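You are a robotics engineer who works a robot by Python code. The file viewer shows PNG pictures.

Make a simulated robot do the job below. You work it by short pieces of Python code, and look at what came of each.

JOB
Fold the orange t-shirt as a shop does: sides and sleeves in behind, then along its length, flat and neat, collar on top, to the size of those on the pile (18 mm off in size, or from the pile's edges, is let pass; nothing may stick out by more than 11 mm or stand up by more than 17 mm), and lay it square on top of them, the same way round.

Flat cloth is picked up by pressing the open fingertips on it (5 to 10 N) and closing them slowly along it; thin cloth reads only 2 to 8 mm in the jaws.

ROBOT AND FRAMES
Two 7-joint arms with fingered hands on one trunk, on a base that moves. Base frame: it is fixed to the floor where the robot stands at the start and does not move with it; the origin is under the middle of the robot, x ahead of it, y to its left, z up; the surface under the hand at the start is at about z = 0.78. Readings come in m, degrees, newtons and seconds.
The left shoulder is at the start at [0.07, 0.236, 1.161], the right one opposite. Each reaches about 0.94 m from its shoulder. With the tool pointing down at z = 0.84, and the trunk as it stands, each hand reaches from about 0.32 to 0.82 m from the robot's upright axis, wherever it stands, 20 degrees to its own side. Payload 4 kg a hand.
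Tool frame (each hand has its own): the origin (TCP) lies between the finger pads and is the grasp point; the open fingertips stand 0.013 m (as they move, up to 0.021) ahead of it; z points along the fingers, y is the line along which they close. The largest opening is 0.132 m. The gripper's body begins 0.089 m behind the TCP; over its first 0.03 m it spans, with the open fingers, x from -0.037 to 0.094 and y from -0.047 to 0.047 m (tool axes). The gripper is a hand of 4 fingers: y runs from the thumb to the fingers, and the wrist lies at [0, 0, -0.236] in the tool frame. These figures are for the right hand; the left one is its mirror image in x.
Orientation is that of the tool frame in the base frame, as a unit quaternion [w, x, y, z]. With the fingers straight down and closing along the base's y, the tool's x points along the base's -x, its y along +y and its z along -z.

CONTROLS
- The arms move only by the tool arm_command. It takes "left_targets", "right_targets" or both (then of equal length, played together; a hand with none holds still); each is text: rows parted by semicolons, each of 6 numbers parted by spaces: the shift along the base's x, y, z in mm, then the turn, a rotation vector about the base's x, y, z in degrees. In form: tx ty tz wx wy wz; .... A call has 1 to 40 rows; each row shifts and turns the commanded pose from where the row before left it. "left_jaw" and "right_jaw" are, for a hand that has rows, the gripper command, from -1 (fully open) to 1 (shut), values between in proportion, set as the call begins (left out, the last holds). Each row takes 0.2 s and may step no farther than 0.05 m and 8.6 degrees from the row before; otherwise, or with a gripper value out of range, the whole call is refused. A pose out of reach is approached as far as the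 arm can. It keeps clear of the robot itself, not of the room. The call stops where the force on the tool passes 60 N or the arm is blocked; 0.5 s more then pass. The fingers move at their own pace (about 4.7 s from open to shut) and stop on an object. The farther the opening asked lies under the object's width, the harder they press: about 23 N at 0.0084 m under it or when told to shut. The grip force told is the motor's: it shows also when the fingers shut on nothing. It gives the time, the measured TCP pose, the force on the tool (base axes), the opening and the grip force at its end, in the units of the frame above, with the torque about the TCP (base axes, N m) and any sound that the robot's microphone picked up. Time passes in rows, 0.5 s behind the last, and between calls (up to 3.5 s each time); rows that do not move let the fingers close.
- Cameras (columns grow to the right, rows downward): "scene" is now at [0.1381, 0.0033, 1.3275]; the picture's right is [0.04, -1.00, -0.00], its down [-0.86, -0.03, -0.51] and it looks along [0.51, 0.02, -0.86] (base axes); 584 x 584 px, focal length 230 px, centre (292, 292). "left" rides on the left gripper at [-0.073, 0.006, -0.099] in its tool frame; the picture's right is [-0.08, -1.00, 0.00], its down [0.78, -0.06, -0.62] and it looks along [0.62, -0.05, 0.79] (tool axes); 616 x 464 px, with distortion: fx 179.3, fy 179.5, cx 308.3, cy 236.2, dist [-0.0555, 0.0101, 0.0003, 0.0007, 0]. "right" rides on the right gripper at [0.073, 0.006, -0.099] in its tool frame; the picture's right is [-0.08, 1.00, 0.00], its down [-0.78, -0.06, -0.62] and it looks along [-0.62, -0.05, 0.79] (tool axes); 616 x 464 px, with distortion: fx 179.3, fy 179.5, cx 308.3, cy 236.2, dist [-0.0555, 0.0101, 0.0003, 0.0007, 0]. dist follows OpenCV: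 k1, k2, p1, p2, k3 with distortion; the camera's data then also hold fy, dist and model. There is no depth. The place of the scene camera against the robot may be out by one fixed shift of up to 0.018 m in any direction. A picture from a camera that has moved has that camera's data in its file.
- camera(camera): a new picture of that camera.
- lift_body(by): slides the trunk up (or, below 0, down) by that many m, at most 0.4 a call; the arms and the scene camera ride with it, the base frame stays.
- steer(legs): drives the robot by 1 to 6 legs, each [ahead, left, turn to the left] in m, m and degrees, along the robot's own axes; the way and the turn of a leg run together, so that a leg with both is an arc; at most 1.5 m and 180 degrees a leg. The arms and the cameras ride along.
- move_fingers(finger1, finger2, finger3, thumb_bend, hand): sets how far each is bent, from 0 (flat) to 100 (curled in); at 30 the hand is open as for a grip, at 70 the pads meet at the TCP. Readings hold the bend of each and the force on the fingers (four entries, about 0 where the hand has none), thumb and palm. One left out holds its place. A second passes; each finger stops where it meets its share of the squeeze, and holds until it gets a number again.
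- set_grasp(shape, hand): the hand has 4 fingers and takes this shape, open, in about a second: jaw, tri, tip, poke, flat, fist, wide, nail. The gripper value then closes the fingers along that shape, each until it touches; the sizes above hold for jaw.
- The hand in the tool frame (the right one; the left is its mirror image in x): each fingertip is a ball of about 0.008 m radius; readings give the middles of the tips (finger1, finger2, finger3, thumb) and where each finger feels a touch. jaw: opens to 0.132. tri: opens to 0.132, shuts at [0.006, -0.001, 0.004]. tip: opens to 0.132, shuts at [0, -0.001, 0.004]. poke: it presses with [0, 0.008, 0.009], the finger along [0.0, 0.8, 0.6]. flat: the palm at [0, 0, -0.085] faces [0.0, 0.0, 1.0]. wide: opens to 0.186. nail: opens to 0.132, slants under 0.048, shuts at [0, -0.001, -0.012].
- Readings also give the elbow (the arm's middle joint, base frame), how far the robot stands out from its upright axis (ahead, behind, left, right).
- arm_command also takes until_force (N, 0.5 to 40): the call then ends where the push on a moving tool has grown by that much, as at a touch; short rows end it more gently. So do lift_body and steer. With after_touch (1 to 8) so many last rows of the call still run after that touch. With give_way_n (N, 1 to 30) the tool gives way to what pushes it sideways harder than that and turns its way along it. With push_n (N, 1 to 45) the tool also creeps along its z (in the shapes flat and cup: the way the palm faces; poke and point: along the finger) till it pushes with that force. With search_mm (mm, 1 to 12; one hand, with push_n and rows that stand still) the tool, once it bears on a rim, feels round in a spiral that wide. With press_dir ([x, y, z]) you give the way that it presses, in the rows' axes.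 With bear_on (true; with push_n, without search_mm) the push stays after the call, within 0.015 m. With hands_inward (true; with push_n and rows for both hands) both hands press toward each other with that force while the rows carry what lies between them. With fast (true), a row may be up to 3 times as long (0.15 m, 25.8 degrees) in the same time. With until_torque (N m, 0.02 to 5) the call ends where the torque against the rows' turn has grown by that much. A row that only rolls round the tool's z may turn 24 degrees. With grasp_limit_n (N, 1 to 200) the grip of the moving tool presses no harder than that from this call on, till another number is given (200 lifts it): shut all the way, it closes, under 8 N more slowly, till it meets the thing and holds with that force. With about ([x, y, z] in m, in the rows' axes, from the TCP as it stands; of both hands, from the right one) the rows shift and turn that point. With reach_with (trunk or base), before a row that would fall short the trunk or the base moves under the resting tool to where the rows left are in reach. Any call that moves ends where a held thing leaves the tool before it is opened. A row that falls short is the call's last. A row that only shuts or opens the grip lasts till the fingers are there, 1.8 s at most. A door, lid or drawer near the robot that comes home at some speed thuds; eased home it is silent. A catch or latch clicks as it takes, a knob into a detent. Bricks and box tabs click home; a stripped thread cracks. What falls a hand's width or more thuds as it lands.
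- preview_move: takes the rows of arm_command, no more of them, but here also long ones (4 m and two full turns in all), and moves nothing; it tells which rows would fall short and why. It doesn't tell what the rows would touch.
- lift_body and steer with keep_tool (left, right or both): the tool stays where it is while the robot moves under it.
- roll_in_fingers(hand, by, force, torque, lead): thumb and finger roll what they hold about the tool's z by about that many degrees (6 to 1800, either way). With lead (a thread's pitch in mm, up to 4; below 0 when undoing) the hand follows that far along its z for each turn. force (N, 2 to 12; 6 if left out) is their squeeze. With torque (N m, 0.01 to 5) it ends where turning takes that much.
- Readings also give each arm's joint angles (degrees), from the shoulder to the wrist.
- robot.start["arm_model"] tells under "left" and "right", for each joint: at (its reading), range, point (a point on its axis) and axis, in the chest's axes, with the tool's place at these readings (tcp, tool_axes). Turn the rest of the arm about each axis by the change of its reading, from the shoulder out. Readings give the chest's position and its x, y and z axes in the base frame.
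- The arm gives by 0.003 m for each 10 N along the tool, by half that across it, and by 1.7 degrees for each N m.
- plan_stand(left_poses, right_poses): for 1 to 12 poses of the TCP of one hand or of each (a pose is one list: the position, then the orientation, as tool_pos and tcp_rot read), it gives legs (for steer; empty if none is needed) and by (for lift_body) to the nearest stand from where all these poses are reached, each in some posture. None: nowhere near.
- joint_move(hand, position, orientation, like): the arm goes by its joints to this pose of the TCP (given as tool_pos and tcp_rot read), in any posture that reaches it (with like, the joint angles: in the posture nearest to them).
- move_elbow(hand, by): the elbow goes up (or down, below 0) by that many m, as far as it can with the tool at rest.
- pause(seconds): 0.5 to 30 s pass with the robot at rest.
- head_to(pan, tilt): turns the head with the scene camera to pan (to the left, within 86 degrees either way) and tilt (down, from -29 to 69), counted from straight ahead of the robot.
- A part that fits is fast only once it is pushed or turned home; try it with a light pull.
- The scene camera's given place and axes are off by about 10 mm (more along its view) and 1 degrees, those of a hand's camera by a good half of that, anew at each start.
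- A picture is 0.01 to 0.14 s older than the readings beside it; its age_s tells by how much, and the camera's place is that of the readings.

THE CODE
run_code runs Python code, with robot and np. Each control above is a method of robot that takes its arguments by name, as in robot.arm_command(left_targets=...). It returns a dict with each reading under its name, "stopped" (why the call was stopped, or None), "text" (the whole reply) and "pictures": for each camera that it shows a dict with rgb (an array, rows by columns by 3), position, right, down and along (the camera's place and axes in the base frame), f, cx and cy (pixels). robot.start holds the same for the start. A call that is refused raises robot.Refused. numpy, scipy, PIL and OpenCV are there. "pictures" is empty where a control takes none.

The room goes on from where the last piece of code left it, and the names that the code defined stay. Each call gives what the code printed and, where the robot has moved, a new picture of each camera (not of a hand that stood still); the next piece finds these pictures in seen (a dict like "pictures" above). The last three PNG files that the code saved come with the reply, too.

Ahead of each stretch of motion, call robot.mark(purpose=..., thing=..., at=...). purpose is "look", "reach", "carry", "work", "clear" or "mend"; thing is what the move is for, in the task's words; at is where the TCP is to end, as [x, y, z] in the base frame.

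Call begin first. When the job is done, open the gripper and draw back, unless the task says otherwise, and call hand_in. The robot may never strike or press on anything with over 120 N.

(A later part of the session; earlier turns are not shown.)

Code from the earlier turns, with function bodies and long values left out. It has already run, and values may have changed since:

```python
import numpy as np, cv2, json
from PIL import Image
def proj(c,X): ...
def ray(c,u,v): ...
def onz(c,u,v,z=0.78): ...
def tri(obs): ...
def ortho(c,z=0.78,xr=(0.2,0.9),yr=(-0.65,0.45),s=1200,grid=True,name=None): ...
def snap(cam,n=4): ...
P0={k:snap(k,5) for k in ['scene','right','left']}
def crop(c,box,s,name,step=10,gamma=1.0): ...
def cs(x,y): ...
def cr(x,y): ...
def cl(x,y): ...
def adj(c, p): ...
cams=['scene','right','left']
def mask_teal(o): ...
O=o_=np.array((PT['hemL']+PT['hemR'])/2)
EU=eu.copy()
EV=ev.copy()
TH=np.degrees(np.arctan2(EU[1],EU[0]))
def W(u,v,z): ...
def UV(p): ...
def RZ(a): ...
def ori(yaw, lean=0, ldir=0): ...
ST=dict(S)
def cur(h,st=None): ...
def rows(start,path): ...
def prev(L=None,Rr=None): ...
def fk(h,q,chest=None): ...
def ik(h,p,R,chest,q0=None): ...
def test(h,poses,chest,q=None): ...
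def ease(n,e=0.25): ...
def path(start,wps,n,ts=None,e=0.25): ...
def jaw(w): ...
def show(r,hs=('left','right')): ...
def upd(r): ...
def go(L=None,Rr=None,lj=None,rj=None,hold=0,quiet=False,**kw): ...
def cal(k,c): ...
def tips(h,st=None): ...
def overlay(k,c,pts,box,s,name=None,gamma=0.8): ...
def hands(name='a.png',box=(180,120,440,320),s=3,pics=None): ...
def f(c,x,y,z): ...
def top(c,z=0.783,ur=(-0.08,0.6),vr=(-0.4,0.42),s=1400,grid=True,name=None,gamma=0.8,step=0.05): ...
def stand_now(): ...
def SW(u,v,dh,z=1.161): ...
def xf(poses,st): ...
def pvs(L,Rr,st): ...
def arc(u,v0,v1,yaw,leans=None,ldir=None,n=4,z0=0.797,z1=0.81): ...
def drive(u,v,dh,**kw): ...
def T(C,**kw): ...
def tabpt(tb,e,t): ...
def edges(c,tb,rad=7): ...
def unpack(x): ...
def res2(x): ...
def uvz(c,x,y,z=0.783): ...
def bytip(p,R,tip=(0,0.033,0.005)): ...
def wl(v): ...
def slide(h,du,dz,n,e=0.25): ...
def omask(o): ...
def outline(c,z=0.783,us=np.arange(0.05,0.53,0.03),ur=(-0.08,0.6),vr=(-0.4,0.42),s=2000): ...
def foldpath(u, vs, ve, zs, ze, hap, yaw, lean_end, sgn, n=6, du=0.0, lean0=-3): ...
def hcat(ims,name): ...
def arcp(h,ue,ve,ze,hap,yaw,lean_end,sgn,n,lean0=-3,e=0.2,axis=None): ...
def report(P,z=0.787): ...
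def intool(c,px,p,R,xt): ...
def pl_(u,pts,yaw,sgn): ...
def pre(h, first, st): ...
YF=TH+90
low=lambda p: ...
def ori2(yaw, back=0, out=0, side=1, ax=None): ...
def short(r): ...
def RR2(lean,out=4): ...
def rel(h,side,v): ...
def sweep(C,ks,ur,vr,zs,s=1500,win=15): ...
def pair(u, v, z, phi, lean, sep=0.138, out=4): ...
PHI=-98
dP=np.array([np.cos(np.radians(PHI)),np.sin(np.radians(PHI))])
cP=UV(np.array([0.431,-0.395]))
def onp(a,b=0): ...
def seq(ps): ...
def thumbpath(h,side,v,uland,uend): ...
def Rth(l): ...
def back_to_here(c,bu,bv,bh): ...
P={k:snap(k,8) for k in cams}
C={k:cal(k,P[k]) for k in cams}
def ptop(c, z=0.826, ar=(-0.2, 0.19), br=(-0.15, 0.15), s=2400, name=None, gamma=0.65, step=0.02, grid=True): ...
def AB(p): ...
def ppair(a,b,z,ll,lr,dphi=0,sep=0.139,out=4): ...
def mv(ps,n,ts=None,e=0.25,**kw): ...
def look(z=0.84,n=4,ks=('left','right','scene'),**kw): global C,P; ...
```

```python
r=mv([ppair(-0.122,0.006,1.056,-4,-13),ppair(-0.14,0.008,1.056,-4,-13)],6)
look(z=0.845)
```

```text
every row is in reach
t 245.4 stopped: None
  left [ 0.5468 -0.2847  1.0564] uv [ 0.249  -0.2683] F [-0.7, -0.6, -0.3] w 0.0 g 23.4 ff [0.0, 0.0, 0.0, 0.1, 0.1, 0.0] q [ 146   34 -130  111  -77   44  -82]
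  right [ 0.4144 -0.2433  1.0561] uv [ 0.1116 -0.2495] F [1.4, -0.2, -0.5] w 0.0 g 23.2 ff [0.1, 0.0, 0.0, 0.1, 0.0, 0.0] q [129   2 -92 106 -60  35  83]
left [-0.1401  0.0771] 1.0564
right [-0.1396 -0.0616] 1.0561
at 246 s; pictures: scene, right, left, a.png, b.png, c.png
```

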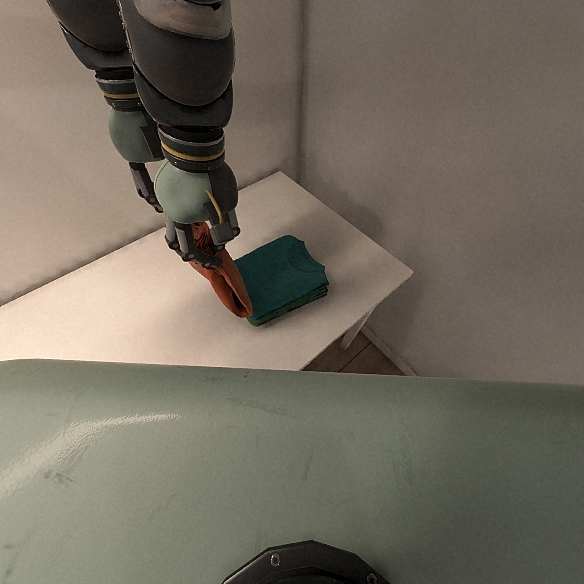

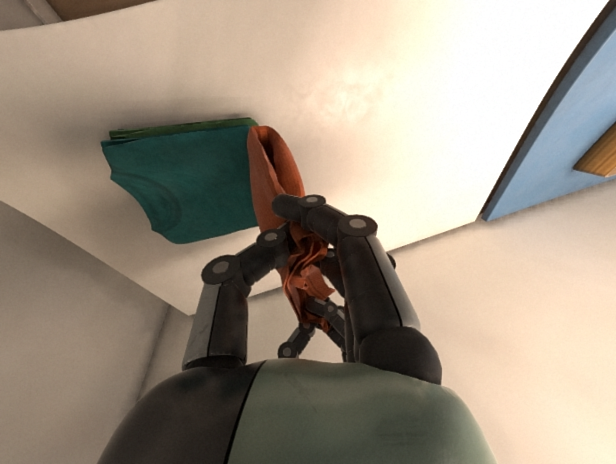

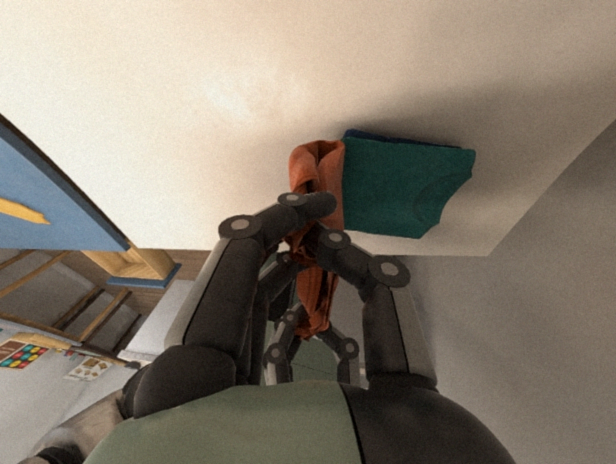

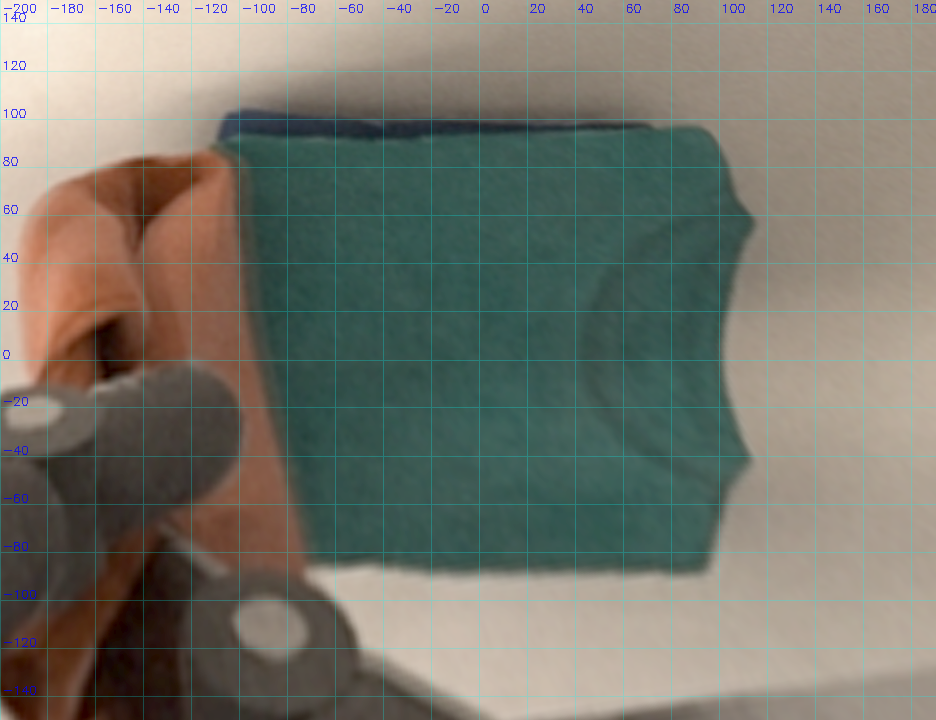

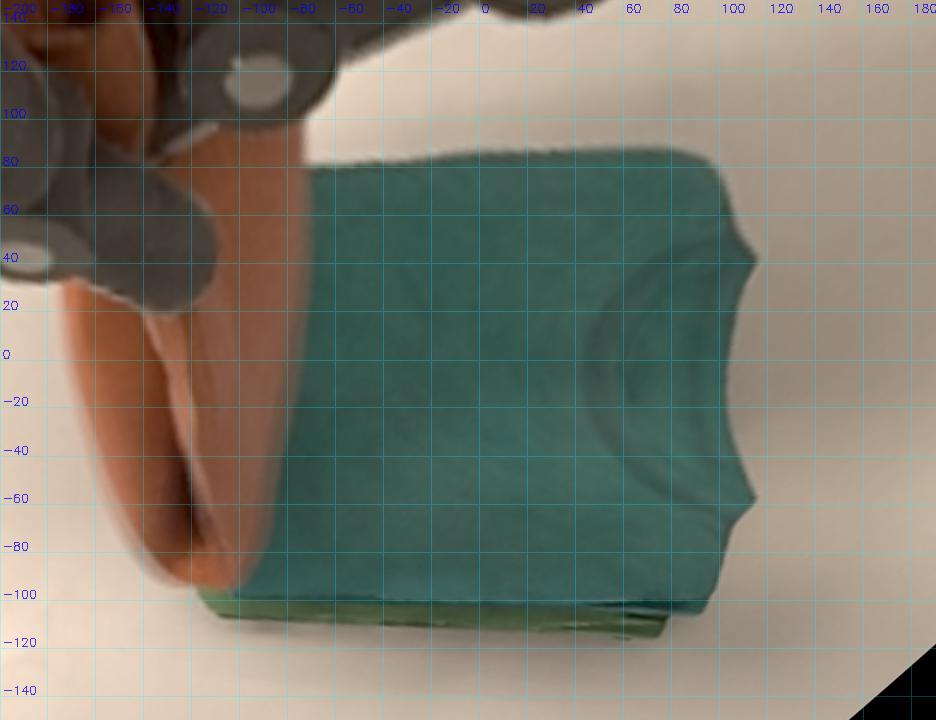

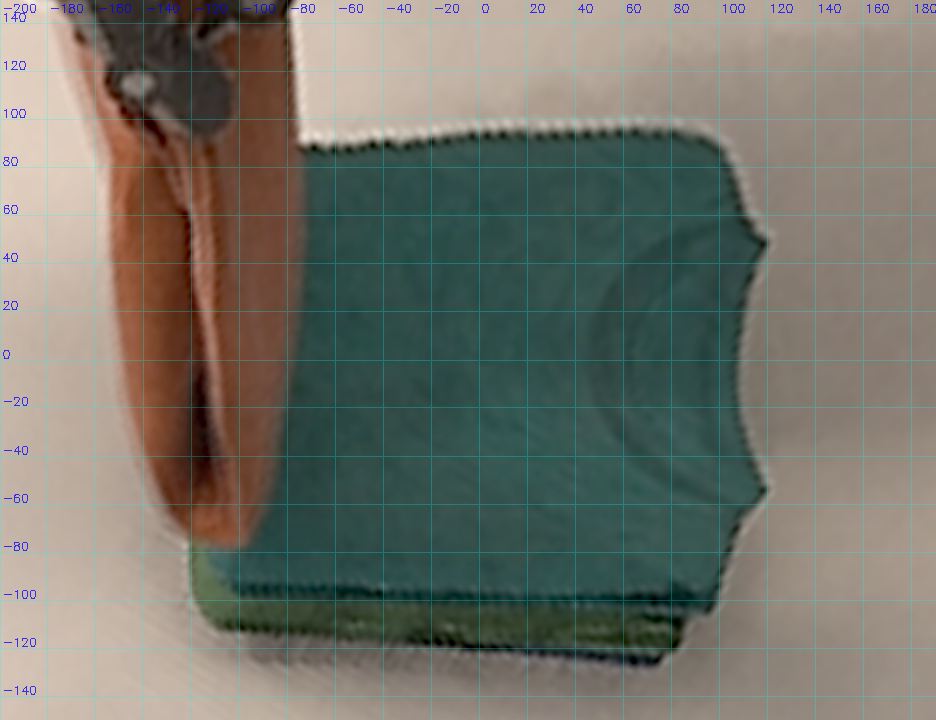

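```python
ps=[ppair(-0.143,0.008,1.049,-10,-19),ppair(-0.138,0.008,1.029,-12,-21),ppair(-0.10,0.007,1.021,-13,-22),ppair(-0.04,0.005,0.99,-15,-24),ppair(0.01,0.003,0.945,-17,-26),ppair(0.045,0.001,0.893,-19,-28)]
r=mv(ps,19,ts=[0,0.14,0.27,0.42,0.61,0.8,1],e=0.12)
look(z=0.84)
crop(P['scene'],(215,170,360,335),6,'c.png',gamma=0.55)
```

```text
every row is in reach
t 251.4 stopped: None
  left [ 0.4853 -0.459   0.8934] uv [ 0.2173 -0.4504] F [-0.9, -0.5, 0.1] w 0.0 g 23.0 ff [0.0, 0.0, 0.0, 0.0, 0.1, 0.0] q [ 117   -8 -139   70  -70   51  -81]
  right [ 0.3527 -0.4163  0.8925] uv [ 0.0795 -0.4303] F [1.6, 0.1, 0.3] w 0.0 g 23.5 ff [0.1, 0.0, 0.0, 0.0, 0.0, 0.0] q [ 109   30 -112  111  -48   26   52]
left [0.0446 0.0711] 0.8934
right [ 0.0439 -0.0682] 0.8925
at 253 s; pictures: scene, right, left, a.png, b.png, c.png
```

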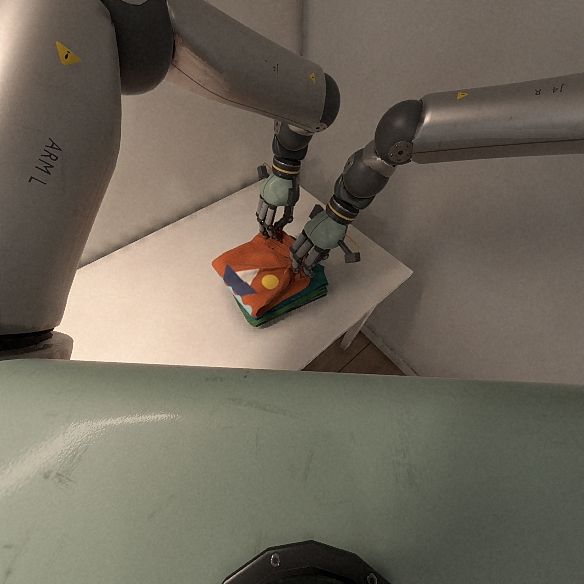

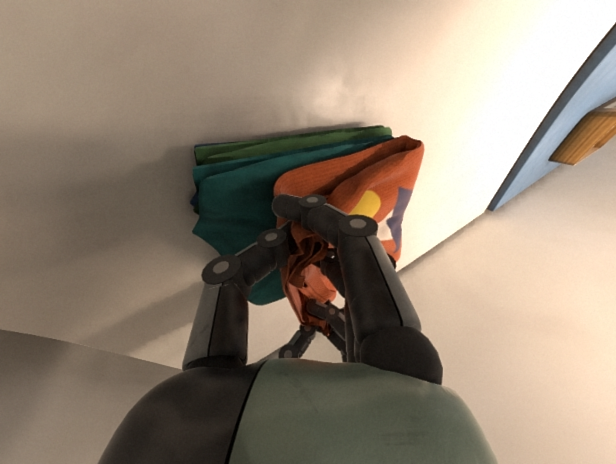

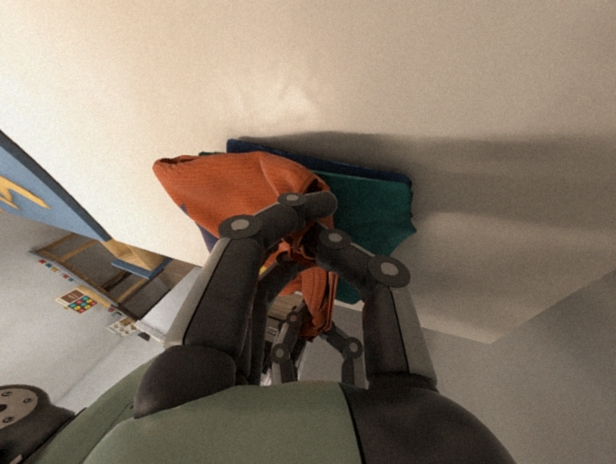

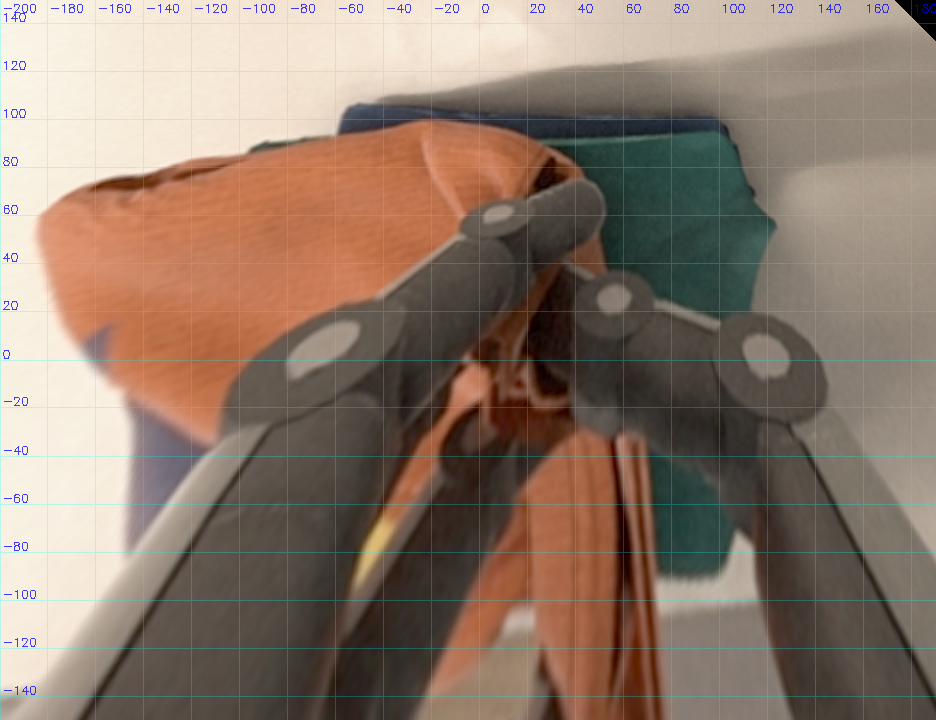

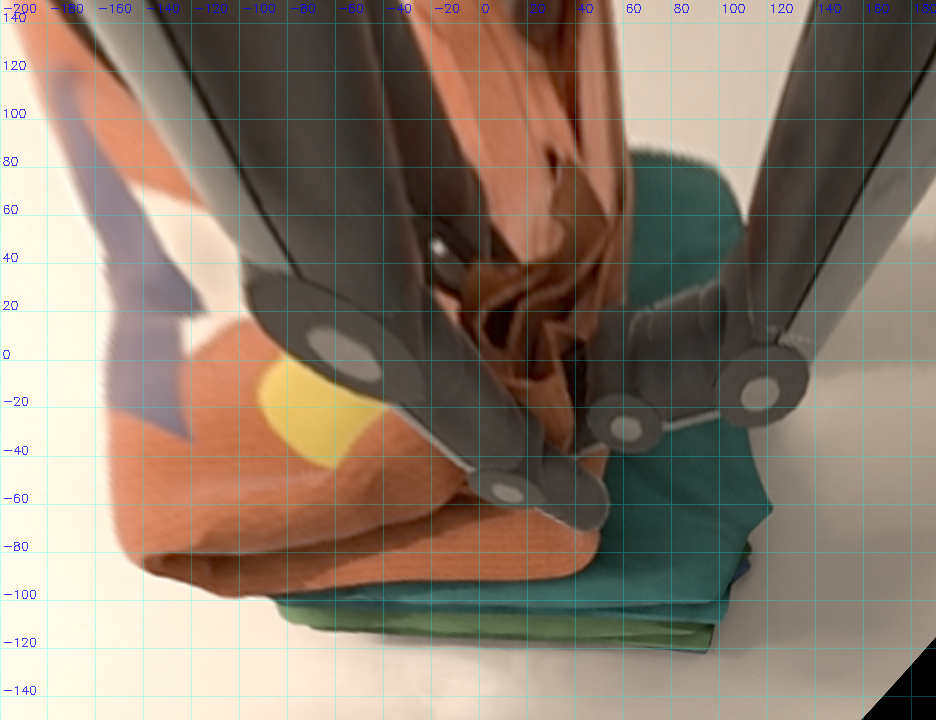

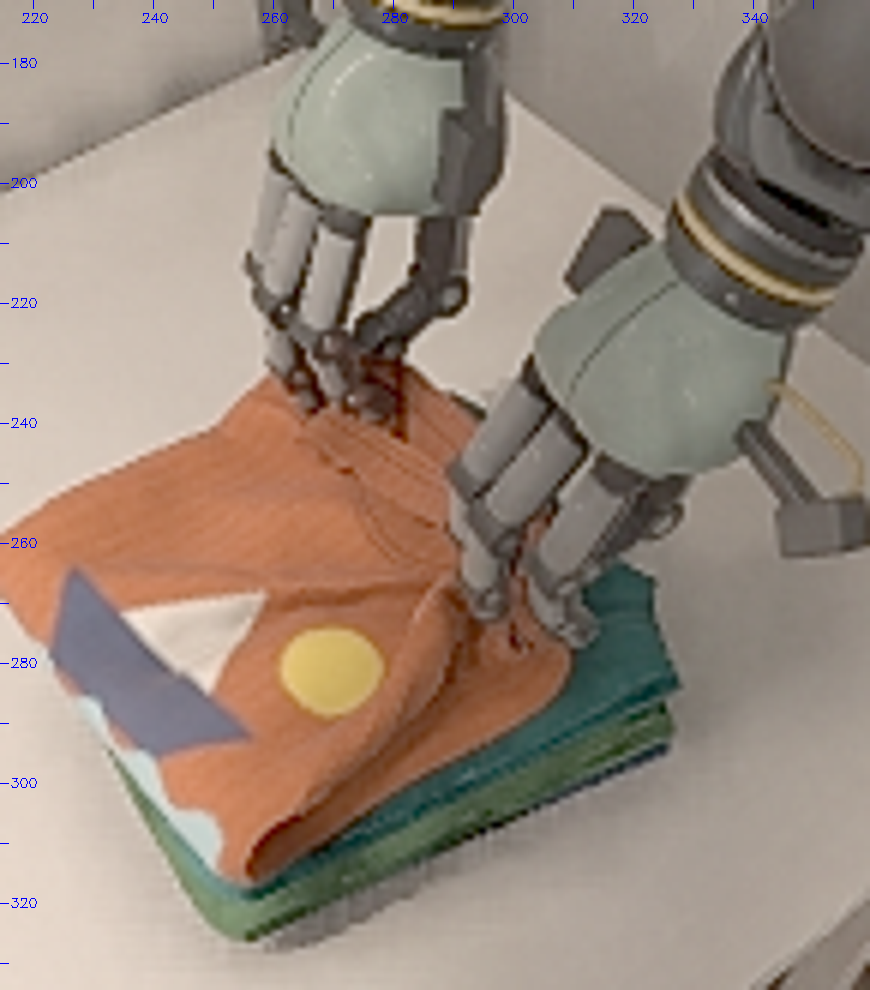

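```python
def TA(**kw):
    x,e=T(C,**kw);return np.r_[AB(x[:2]),x[2]].round(4),e
crop(P['right'],(270,110,440,290),5,'a.png',gamma=0.7)
crop(P['left'],(140,120,340,290),5,'b.png',gamma=0.7)
ptop(C['scene'],z=0.845,name='c.png')
print('near fold corner',TA(scene=(255,316),right=(421,142)))
print('far fold corner',TA(scene=(211,263),left=(154,164)))
for k in cams: print(k,AB(C[k]['position']).round(3),np.round(C[k]['position'][2],3))
```

```text
near fold corner (array([-0.1009, -0.0972,  0.8648]), [array([0.1, 0.1]), array([0.1, 0.4])])
far fold corner (array([-0.128 ,  0.0853,  0.8712]), [array([1.5, 0.9]), array([-5.1, -2.2])])
scene [-0.137 -0.323] 1.337
right [ 0.085 -0.148] 0.982
left [0.069 0.15 ] 0.982
at 253 s; pictures: a.png, b.png, c.png
```

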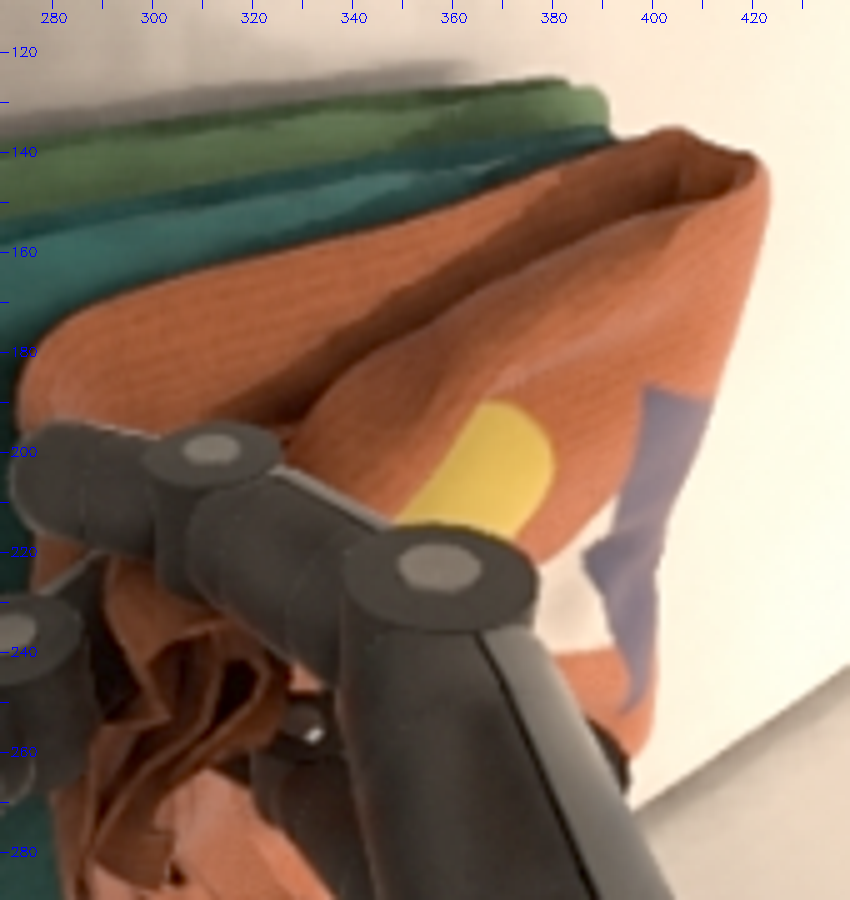

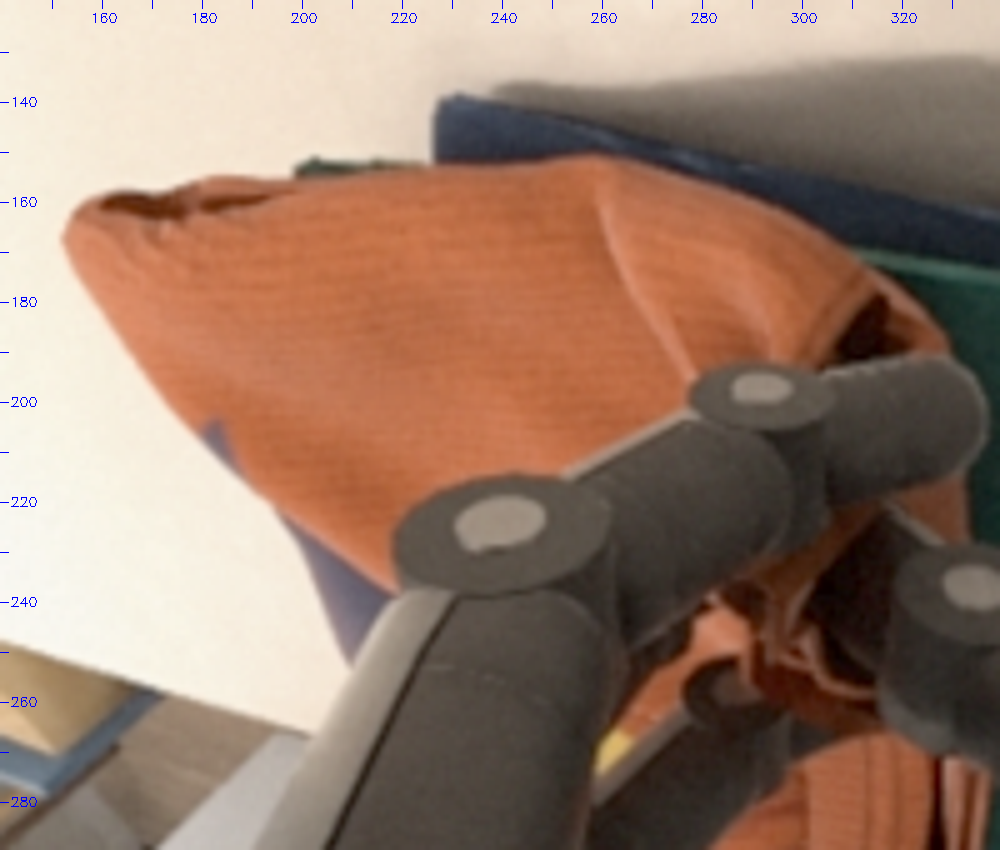

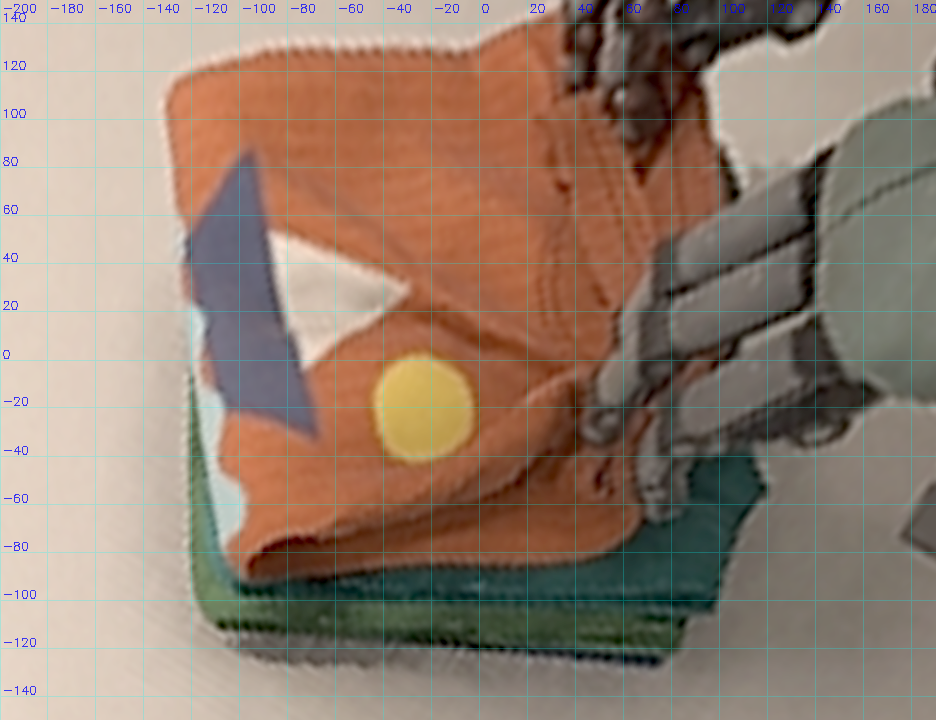

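```python
def hp(side,a,b,z,lean,dphi=0,out=4):
    return (W(*onp(a,b),z),ori2(YF+PHI+dphi,-lean,out,side,ax=TH+PHI+dphi))
for ll,dp in [(-19,-5),(-15,-5),(-12,-3),(-8,0)]:
    L=path(cur('left'),[hp(1,0.078,0.063,0.882,(ll-19)/2,dp/2),hp(1,0.097,0.059,0.866,ll,dp)],6)
    Rr=path(cur('right'),[hp(-1,0.059,-0.075,0.88,-29,dp/2),hp(-1,0.07,-0.079,0.866,-30,dp)],6)
    t=short(prev(L,Rr));print(ll,t)
    if t.startswith('every'): break
if t.startswith('every'):
    r=go(L,Rr)
    look(z=0.845)
    crop(P['scene'],(205,190,360,335),6,'d.png',gamma=0.55)
```

```text
-19 every row is in reach
t 256.1 stopped: None
  left [ 0.4576 -0.506   0.8663] uv [ 0.1978 -0.5014] F [-0.6, 0.3, 0.8] w 0.0 g 23.8 ff [0.0, 0.0, 0.0, 0.0, 0.0, 0.1] q [ 108  -21 -145   50  -76   57  -94]
  right [ 0.334 -0.438  0.867] uv [ 0.0646 -0.4548] F [2.0, 0.5, 4.1] w 0.0 g 22.7 ff [0.1, 0.1, 0.0, 0.0, 0.0, 0.0] q [ 105   36 -114  112  -46   23   51]
left [0.0978 0.0588] 0.8663
right [ 0.0703 -0.0795] 0.867
at 257 s; pictures: scene, right, left, b.png, c.png, d.png
```

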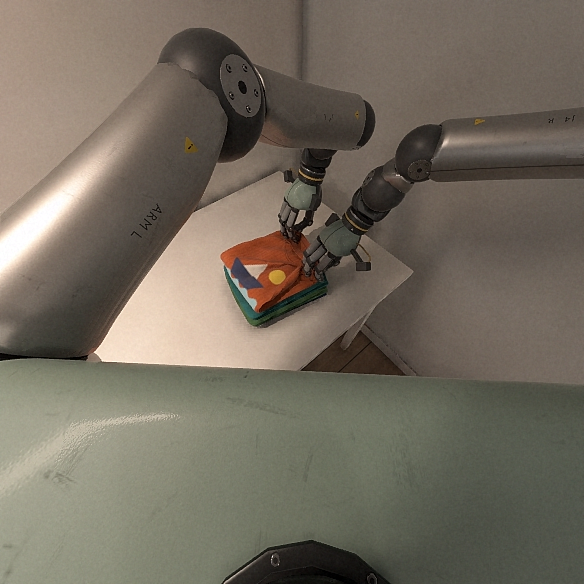

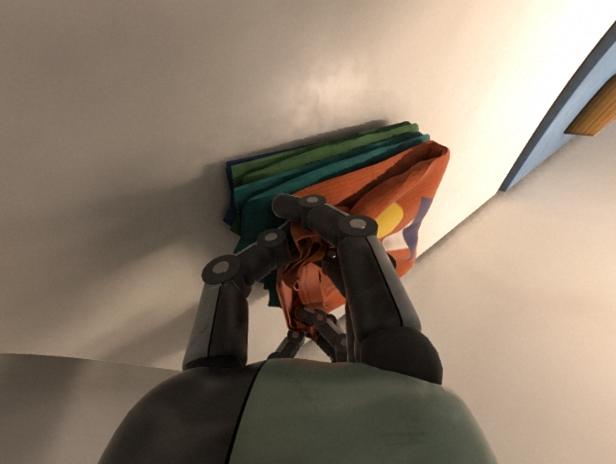

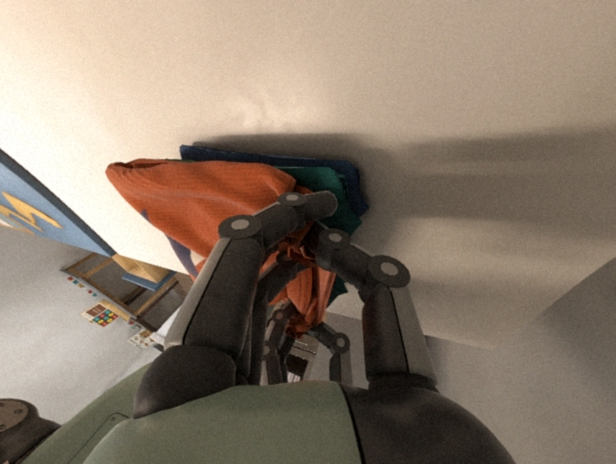

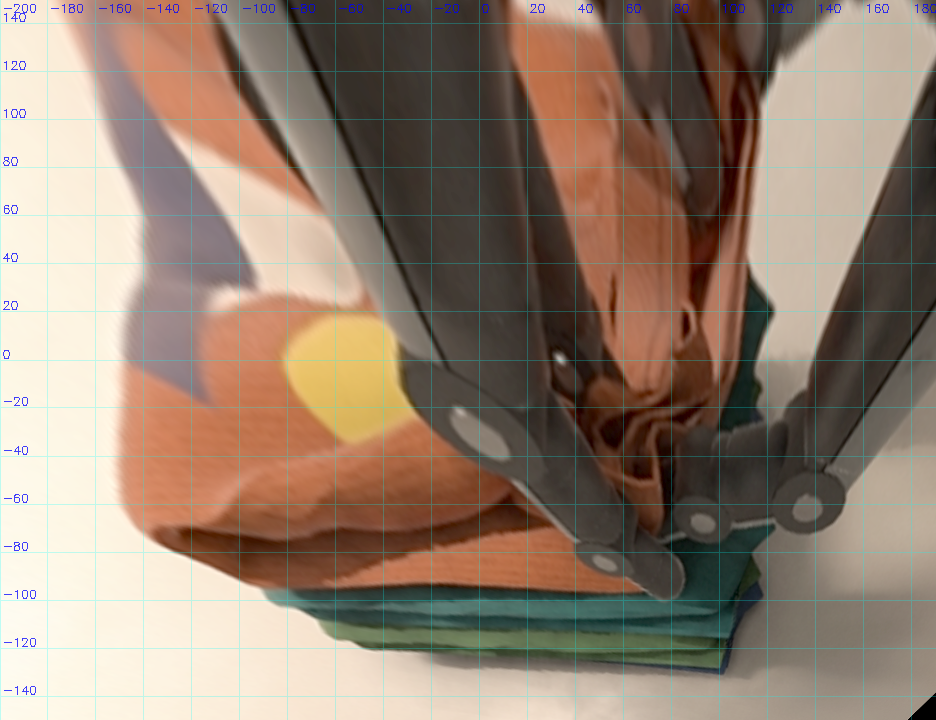

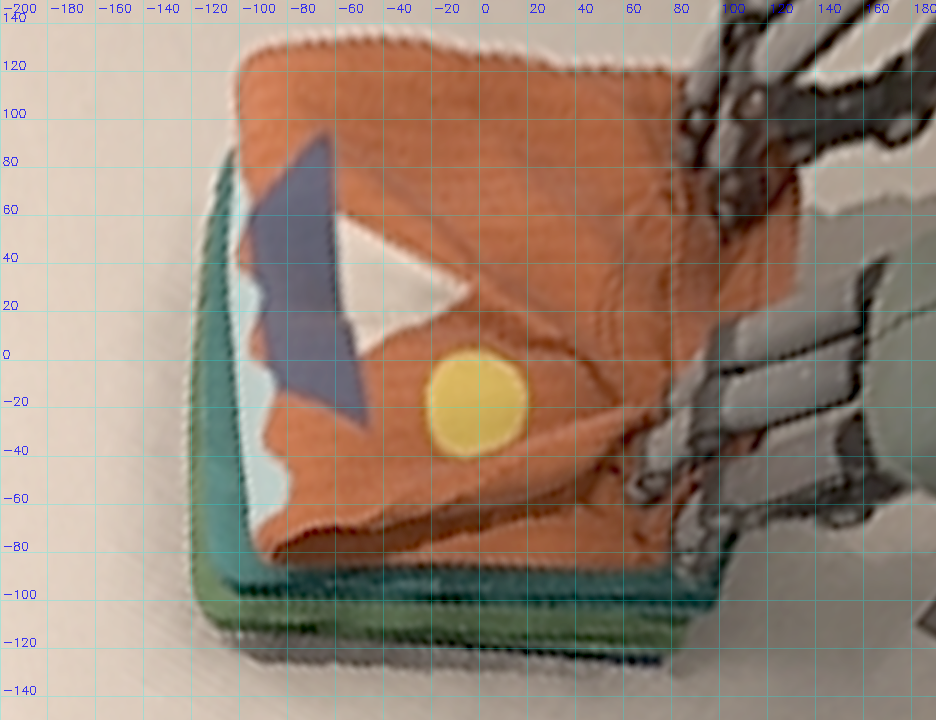

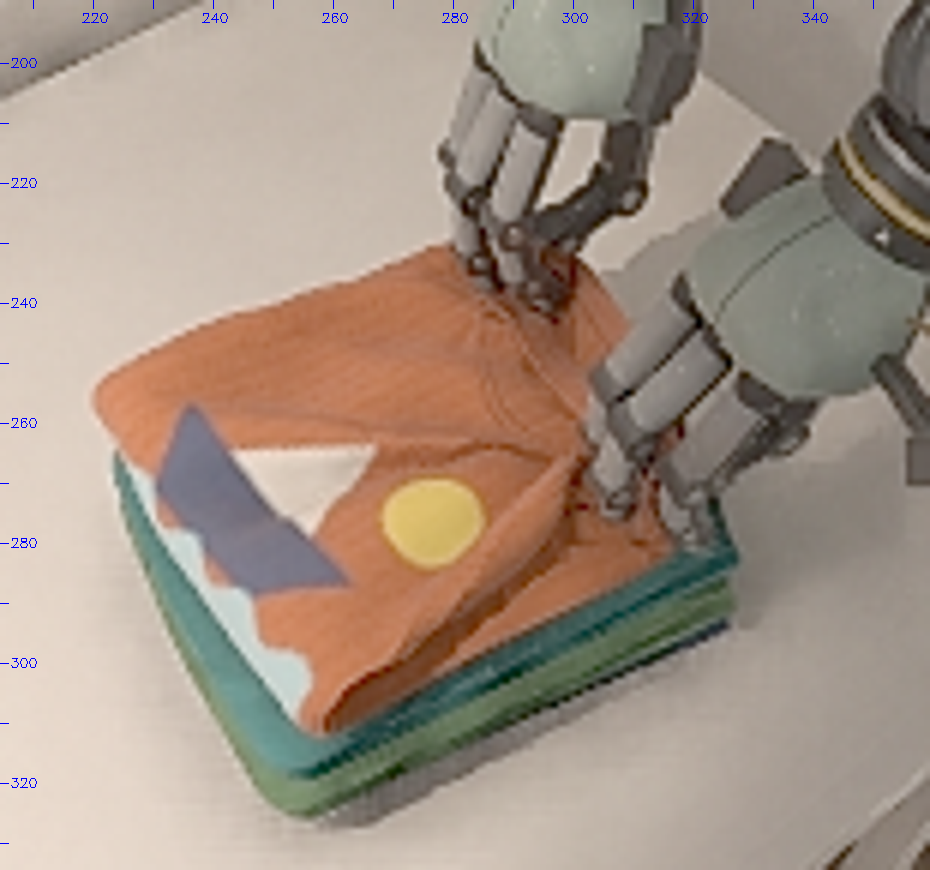

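```python
P={k:snap(k,8) for k in cams};C={k:cal(k,P[k]) for k in cams}
crop(P['right'],(250,120,460,350),5,'a.png',gamma=0.6)
crop(P['left'],(100,130,380,350),4,'b.png',gamma=0.6)
print('near fold corner',TA(scene=(257,311),right=(446,146)))
print('far fold corner',TA(scene=(220.5,255),left=(108,168)))
print('boat tip near',TA(scene=(263,286),right=(421,198)))
print('boat tip far',TA(scene=(236.5,256.5),left=(146,211)))
for h in ('left','right'): print(h,[np.r_[AB(p),p[2]].round(3).tolist() for p in tips(h)],ST[h+'_bend'])
```

```text
near fold corner (array([-0.0917, -0.091 ,  0.8634]), [array([0.3, 0.8]), array([0.1, 2.1])])
far fold corner (array([-0.0986,  0.0934,  0.8721]), [array([1.2, 1.1]), array([-6.2, -2.3])])
boat tip near (array([-0.0532, -0.0509,  0.8769]), [array([0.4, 2.1]), array([0.4, 5.1])])
boat tip far (array([-0.0657,  0.0588,  0.8802]), [array([1.9, 1.3]), array([-7.3, -2.4])])
left [[0.107, 0.081, 0.862], [0.081, 0.061, 0.863], [0.097, 0.036, 0.864], [0.098, 0.059, 0.866]] [77.0, 65.0, 75.0, 74.0]
right [[0.076, -0.103, 0.861], [0.053, -0.078, 0.868], [0.066, -0.055, 0.867], [0.076, -0.079, 0.863]] [78.0, 65.0, 72.0, 70.0]
at 263 s; pictures: a.png, b.png
```

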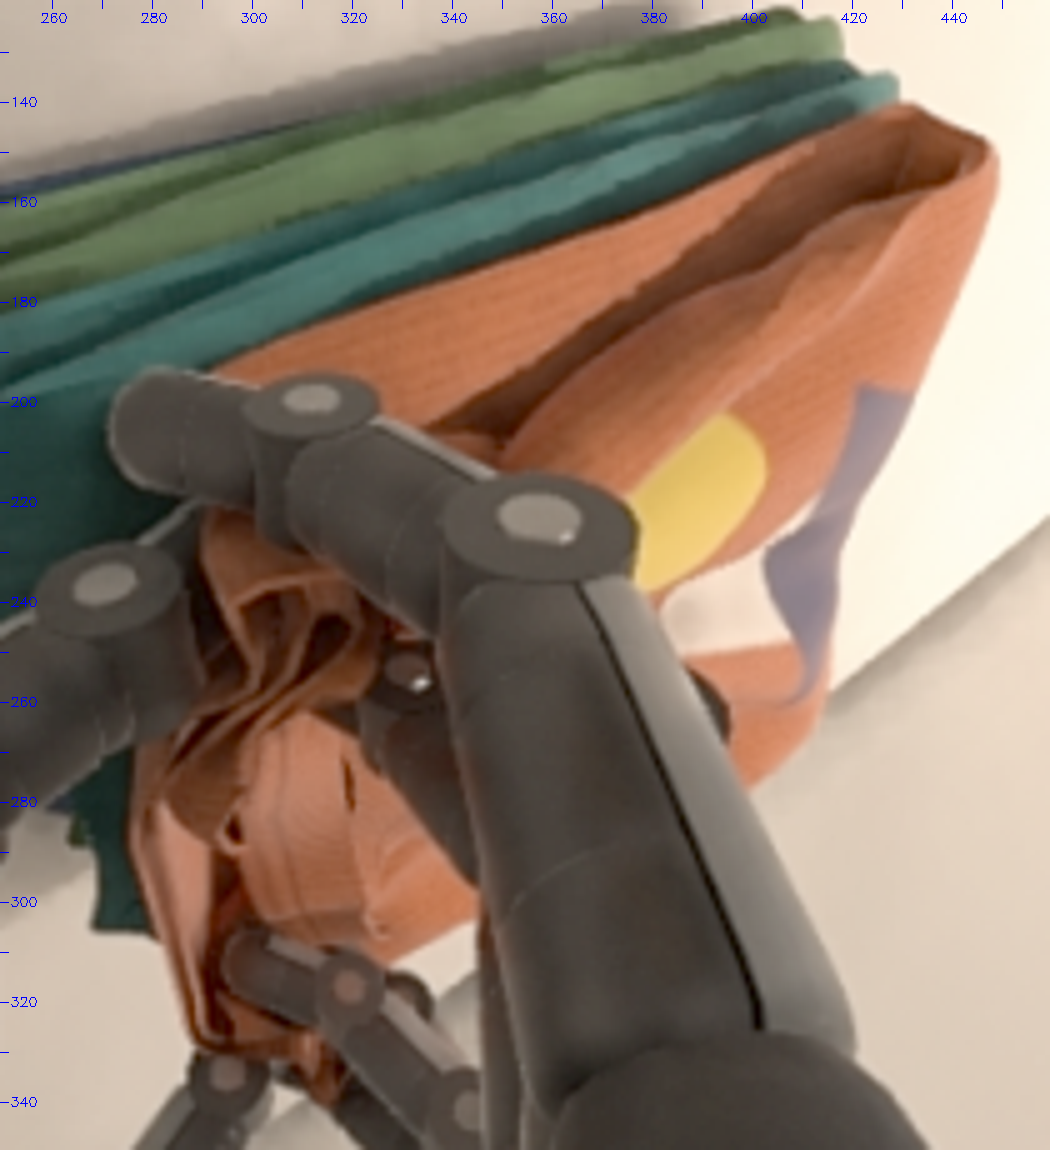

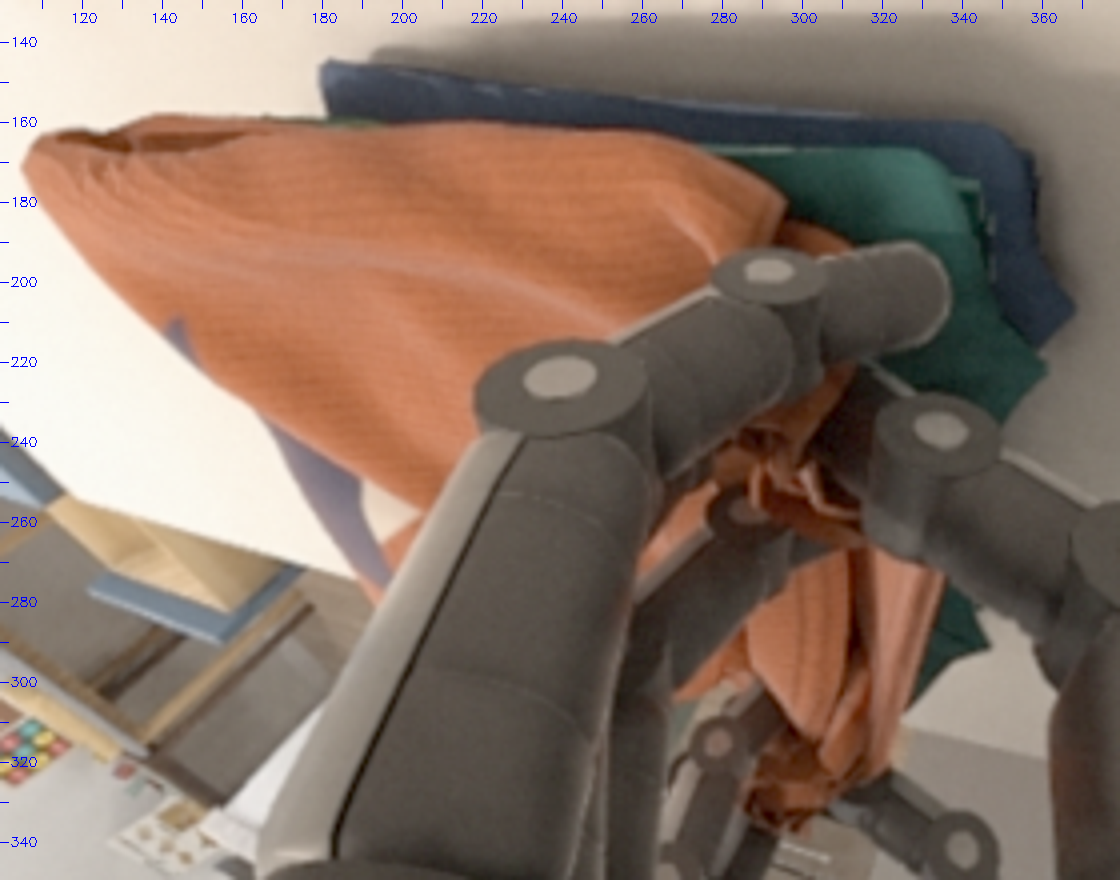

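```python
print(type(P0), P0.keys() if isinstance(P0,dict) else None)
c0=P0['scene'] if 'scene' in P0 else P0
top(cal('scene',c0),z=0.783,ur=(-0.08,0.56),vr=(-0.3,0.36),s=1600,name='a.png',step=0.02)
ptop(C['scene'],z=0.872,name='b.png')
```

```text
<class 'dict'> dict_keys(['scene', 'right', 'left'])
at 263 s; pictures: a.png, b.png
```

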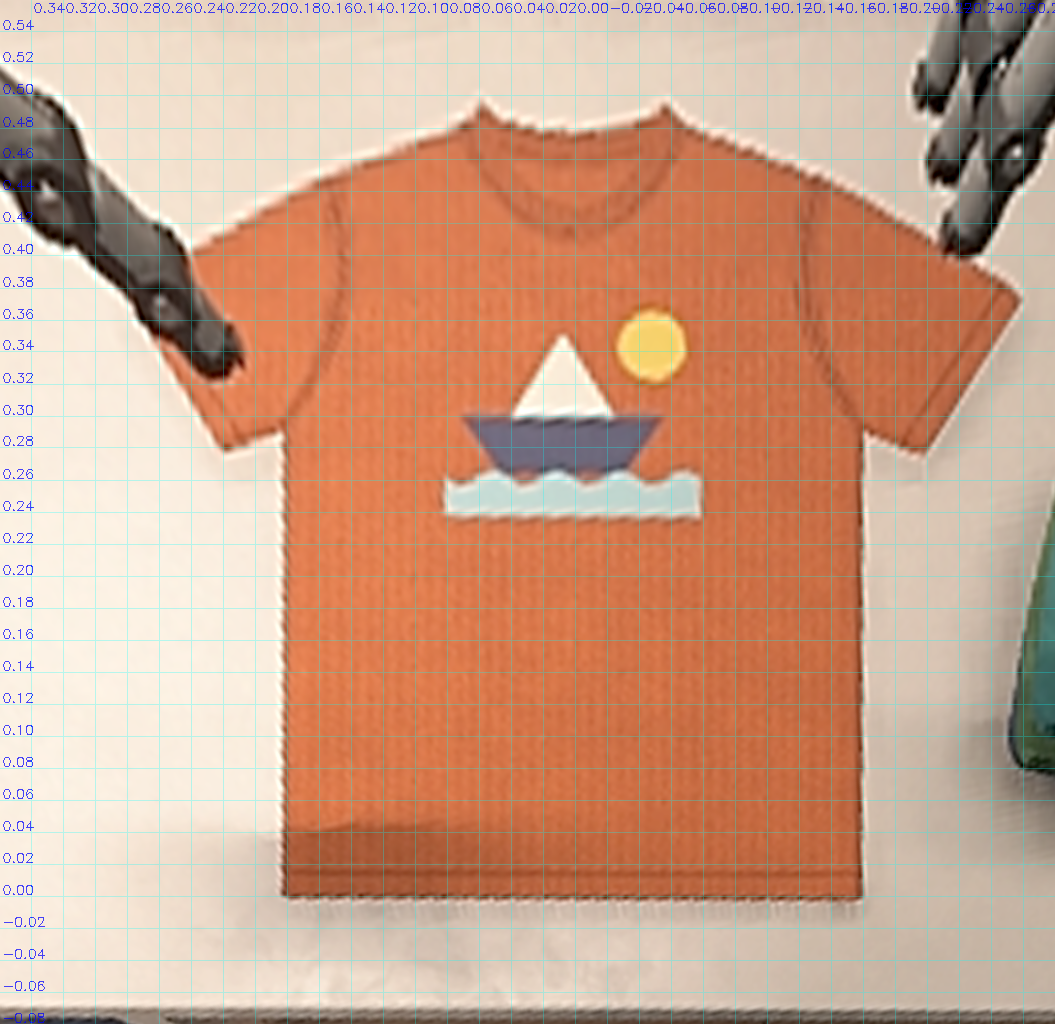

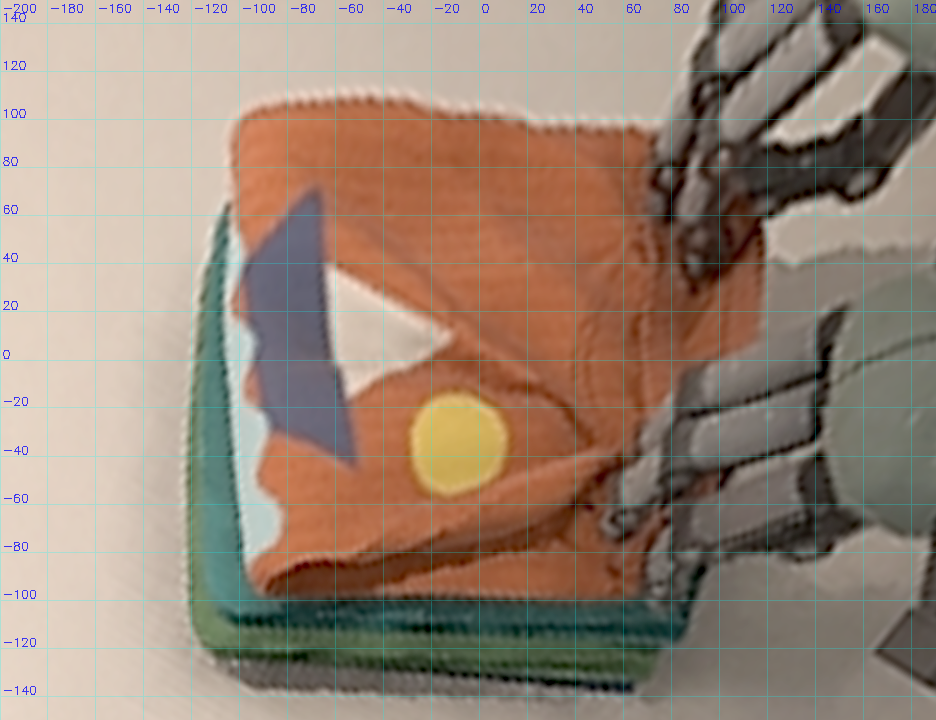

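```python
L=path(cur('left'),[hp(1,0.104,0.060,0.872,-12,-4),hp(1,0.110,0.061,0.878,-4,-2)],9,e=0.15)
Rr=path(cur('right'),[hp(-1,0.076,-0.081,0.874,-19,-4),hp(-1,0.083,-0.083,0.879,-6,-2)],9,e=0.15)
t=short(prev(L,Rr));print(t)
if t.startswith('every'):
    robot.mark(purpose='work',thing='let go of the t-shirt on the pile and smooth its collar end',at=[float(x) for x in Rr[-1][0]])
    r=go(L,Rr,lj=jaw(0.042),rj=jaw(0.042))
    P={k:snap(k,6) for k in cams};C={k:cal(k,P[k]) for k in cams}
    crop(P['right'],(220,120,460,350),4,'a.png',gamma=0.6)
    crop(P['left'],(120,130,400,350),4,'b.png',gamma=0.6)
    ptop(C['scene'],z=0.862,name='c.png')
    for h in ('left','right'): print(h,[np.r_[AB(p),p[2]].round(3).tolist() for p in tips(h)],ST[h+'_bend'])
```

```text
every row is in reach
t 265.5 stopped: None
  left [ 0.4568 -0.5175  0.8773] uv [ 0.1989 -0.5128] F [0.3, -0.7, 0.1] w 0.0422 g 0.1 ff [0.0, 0.0, 0.0, 0.0, 0.0, 0.0] q [ 111    0 -123   70  -69   35  -79]
  right [ 0.3278 -0.4492  0.8789] uv [ 0.0604 -0.4669] F [0.6, -0.5, 0.0] w 0.0426 g 0.0 ff [0.1, 0.1, 0.0, 0.0, 0.0, 0.0] q [ 116   22 -116  116  -58   14   61]
left [[0.08, 0.085, 0.873], [0.081, 0.062, 0.875], [0.079, 0.04, 0.875], [0.14, 0.061, 0.873]] [57.0, 57.0, 57.0, 57.0]
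right [[0.053, -0.104, 0.876], [0.054, -0.081, 0.877], [0.055, -0.058, 0.879], [0.113, -0.084, 0.872]] [57.0, 57.0, 57.0, 57.0]
at 266 s; pictures: scene, right, left, a.png, b.png, c.png
```

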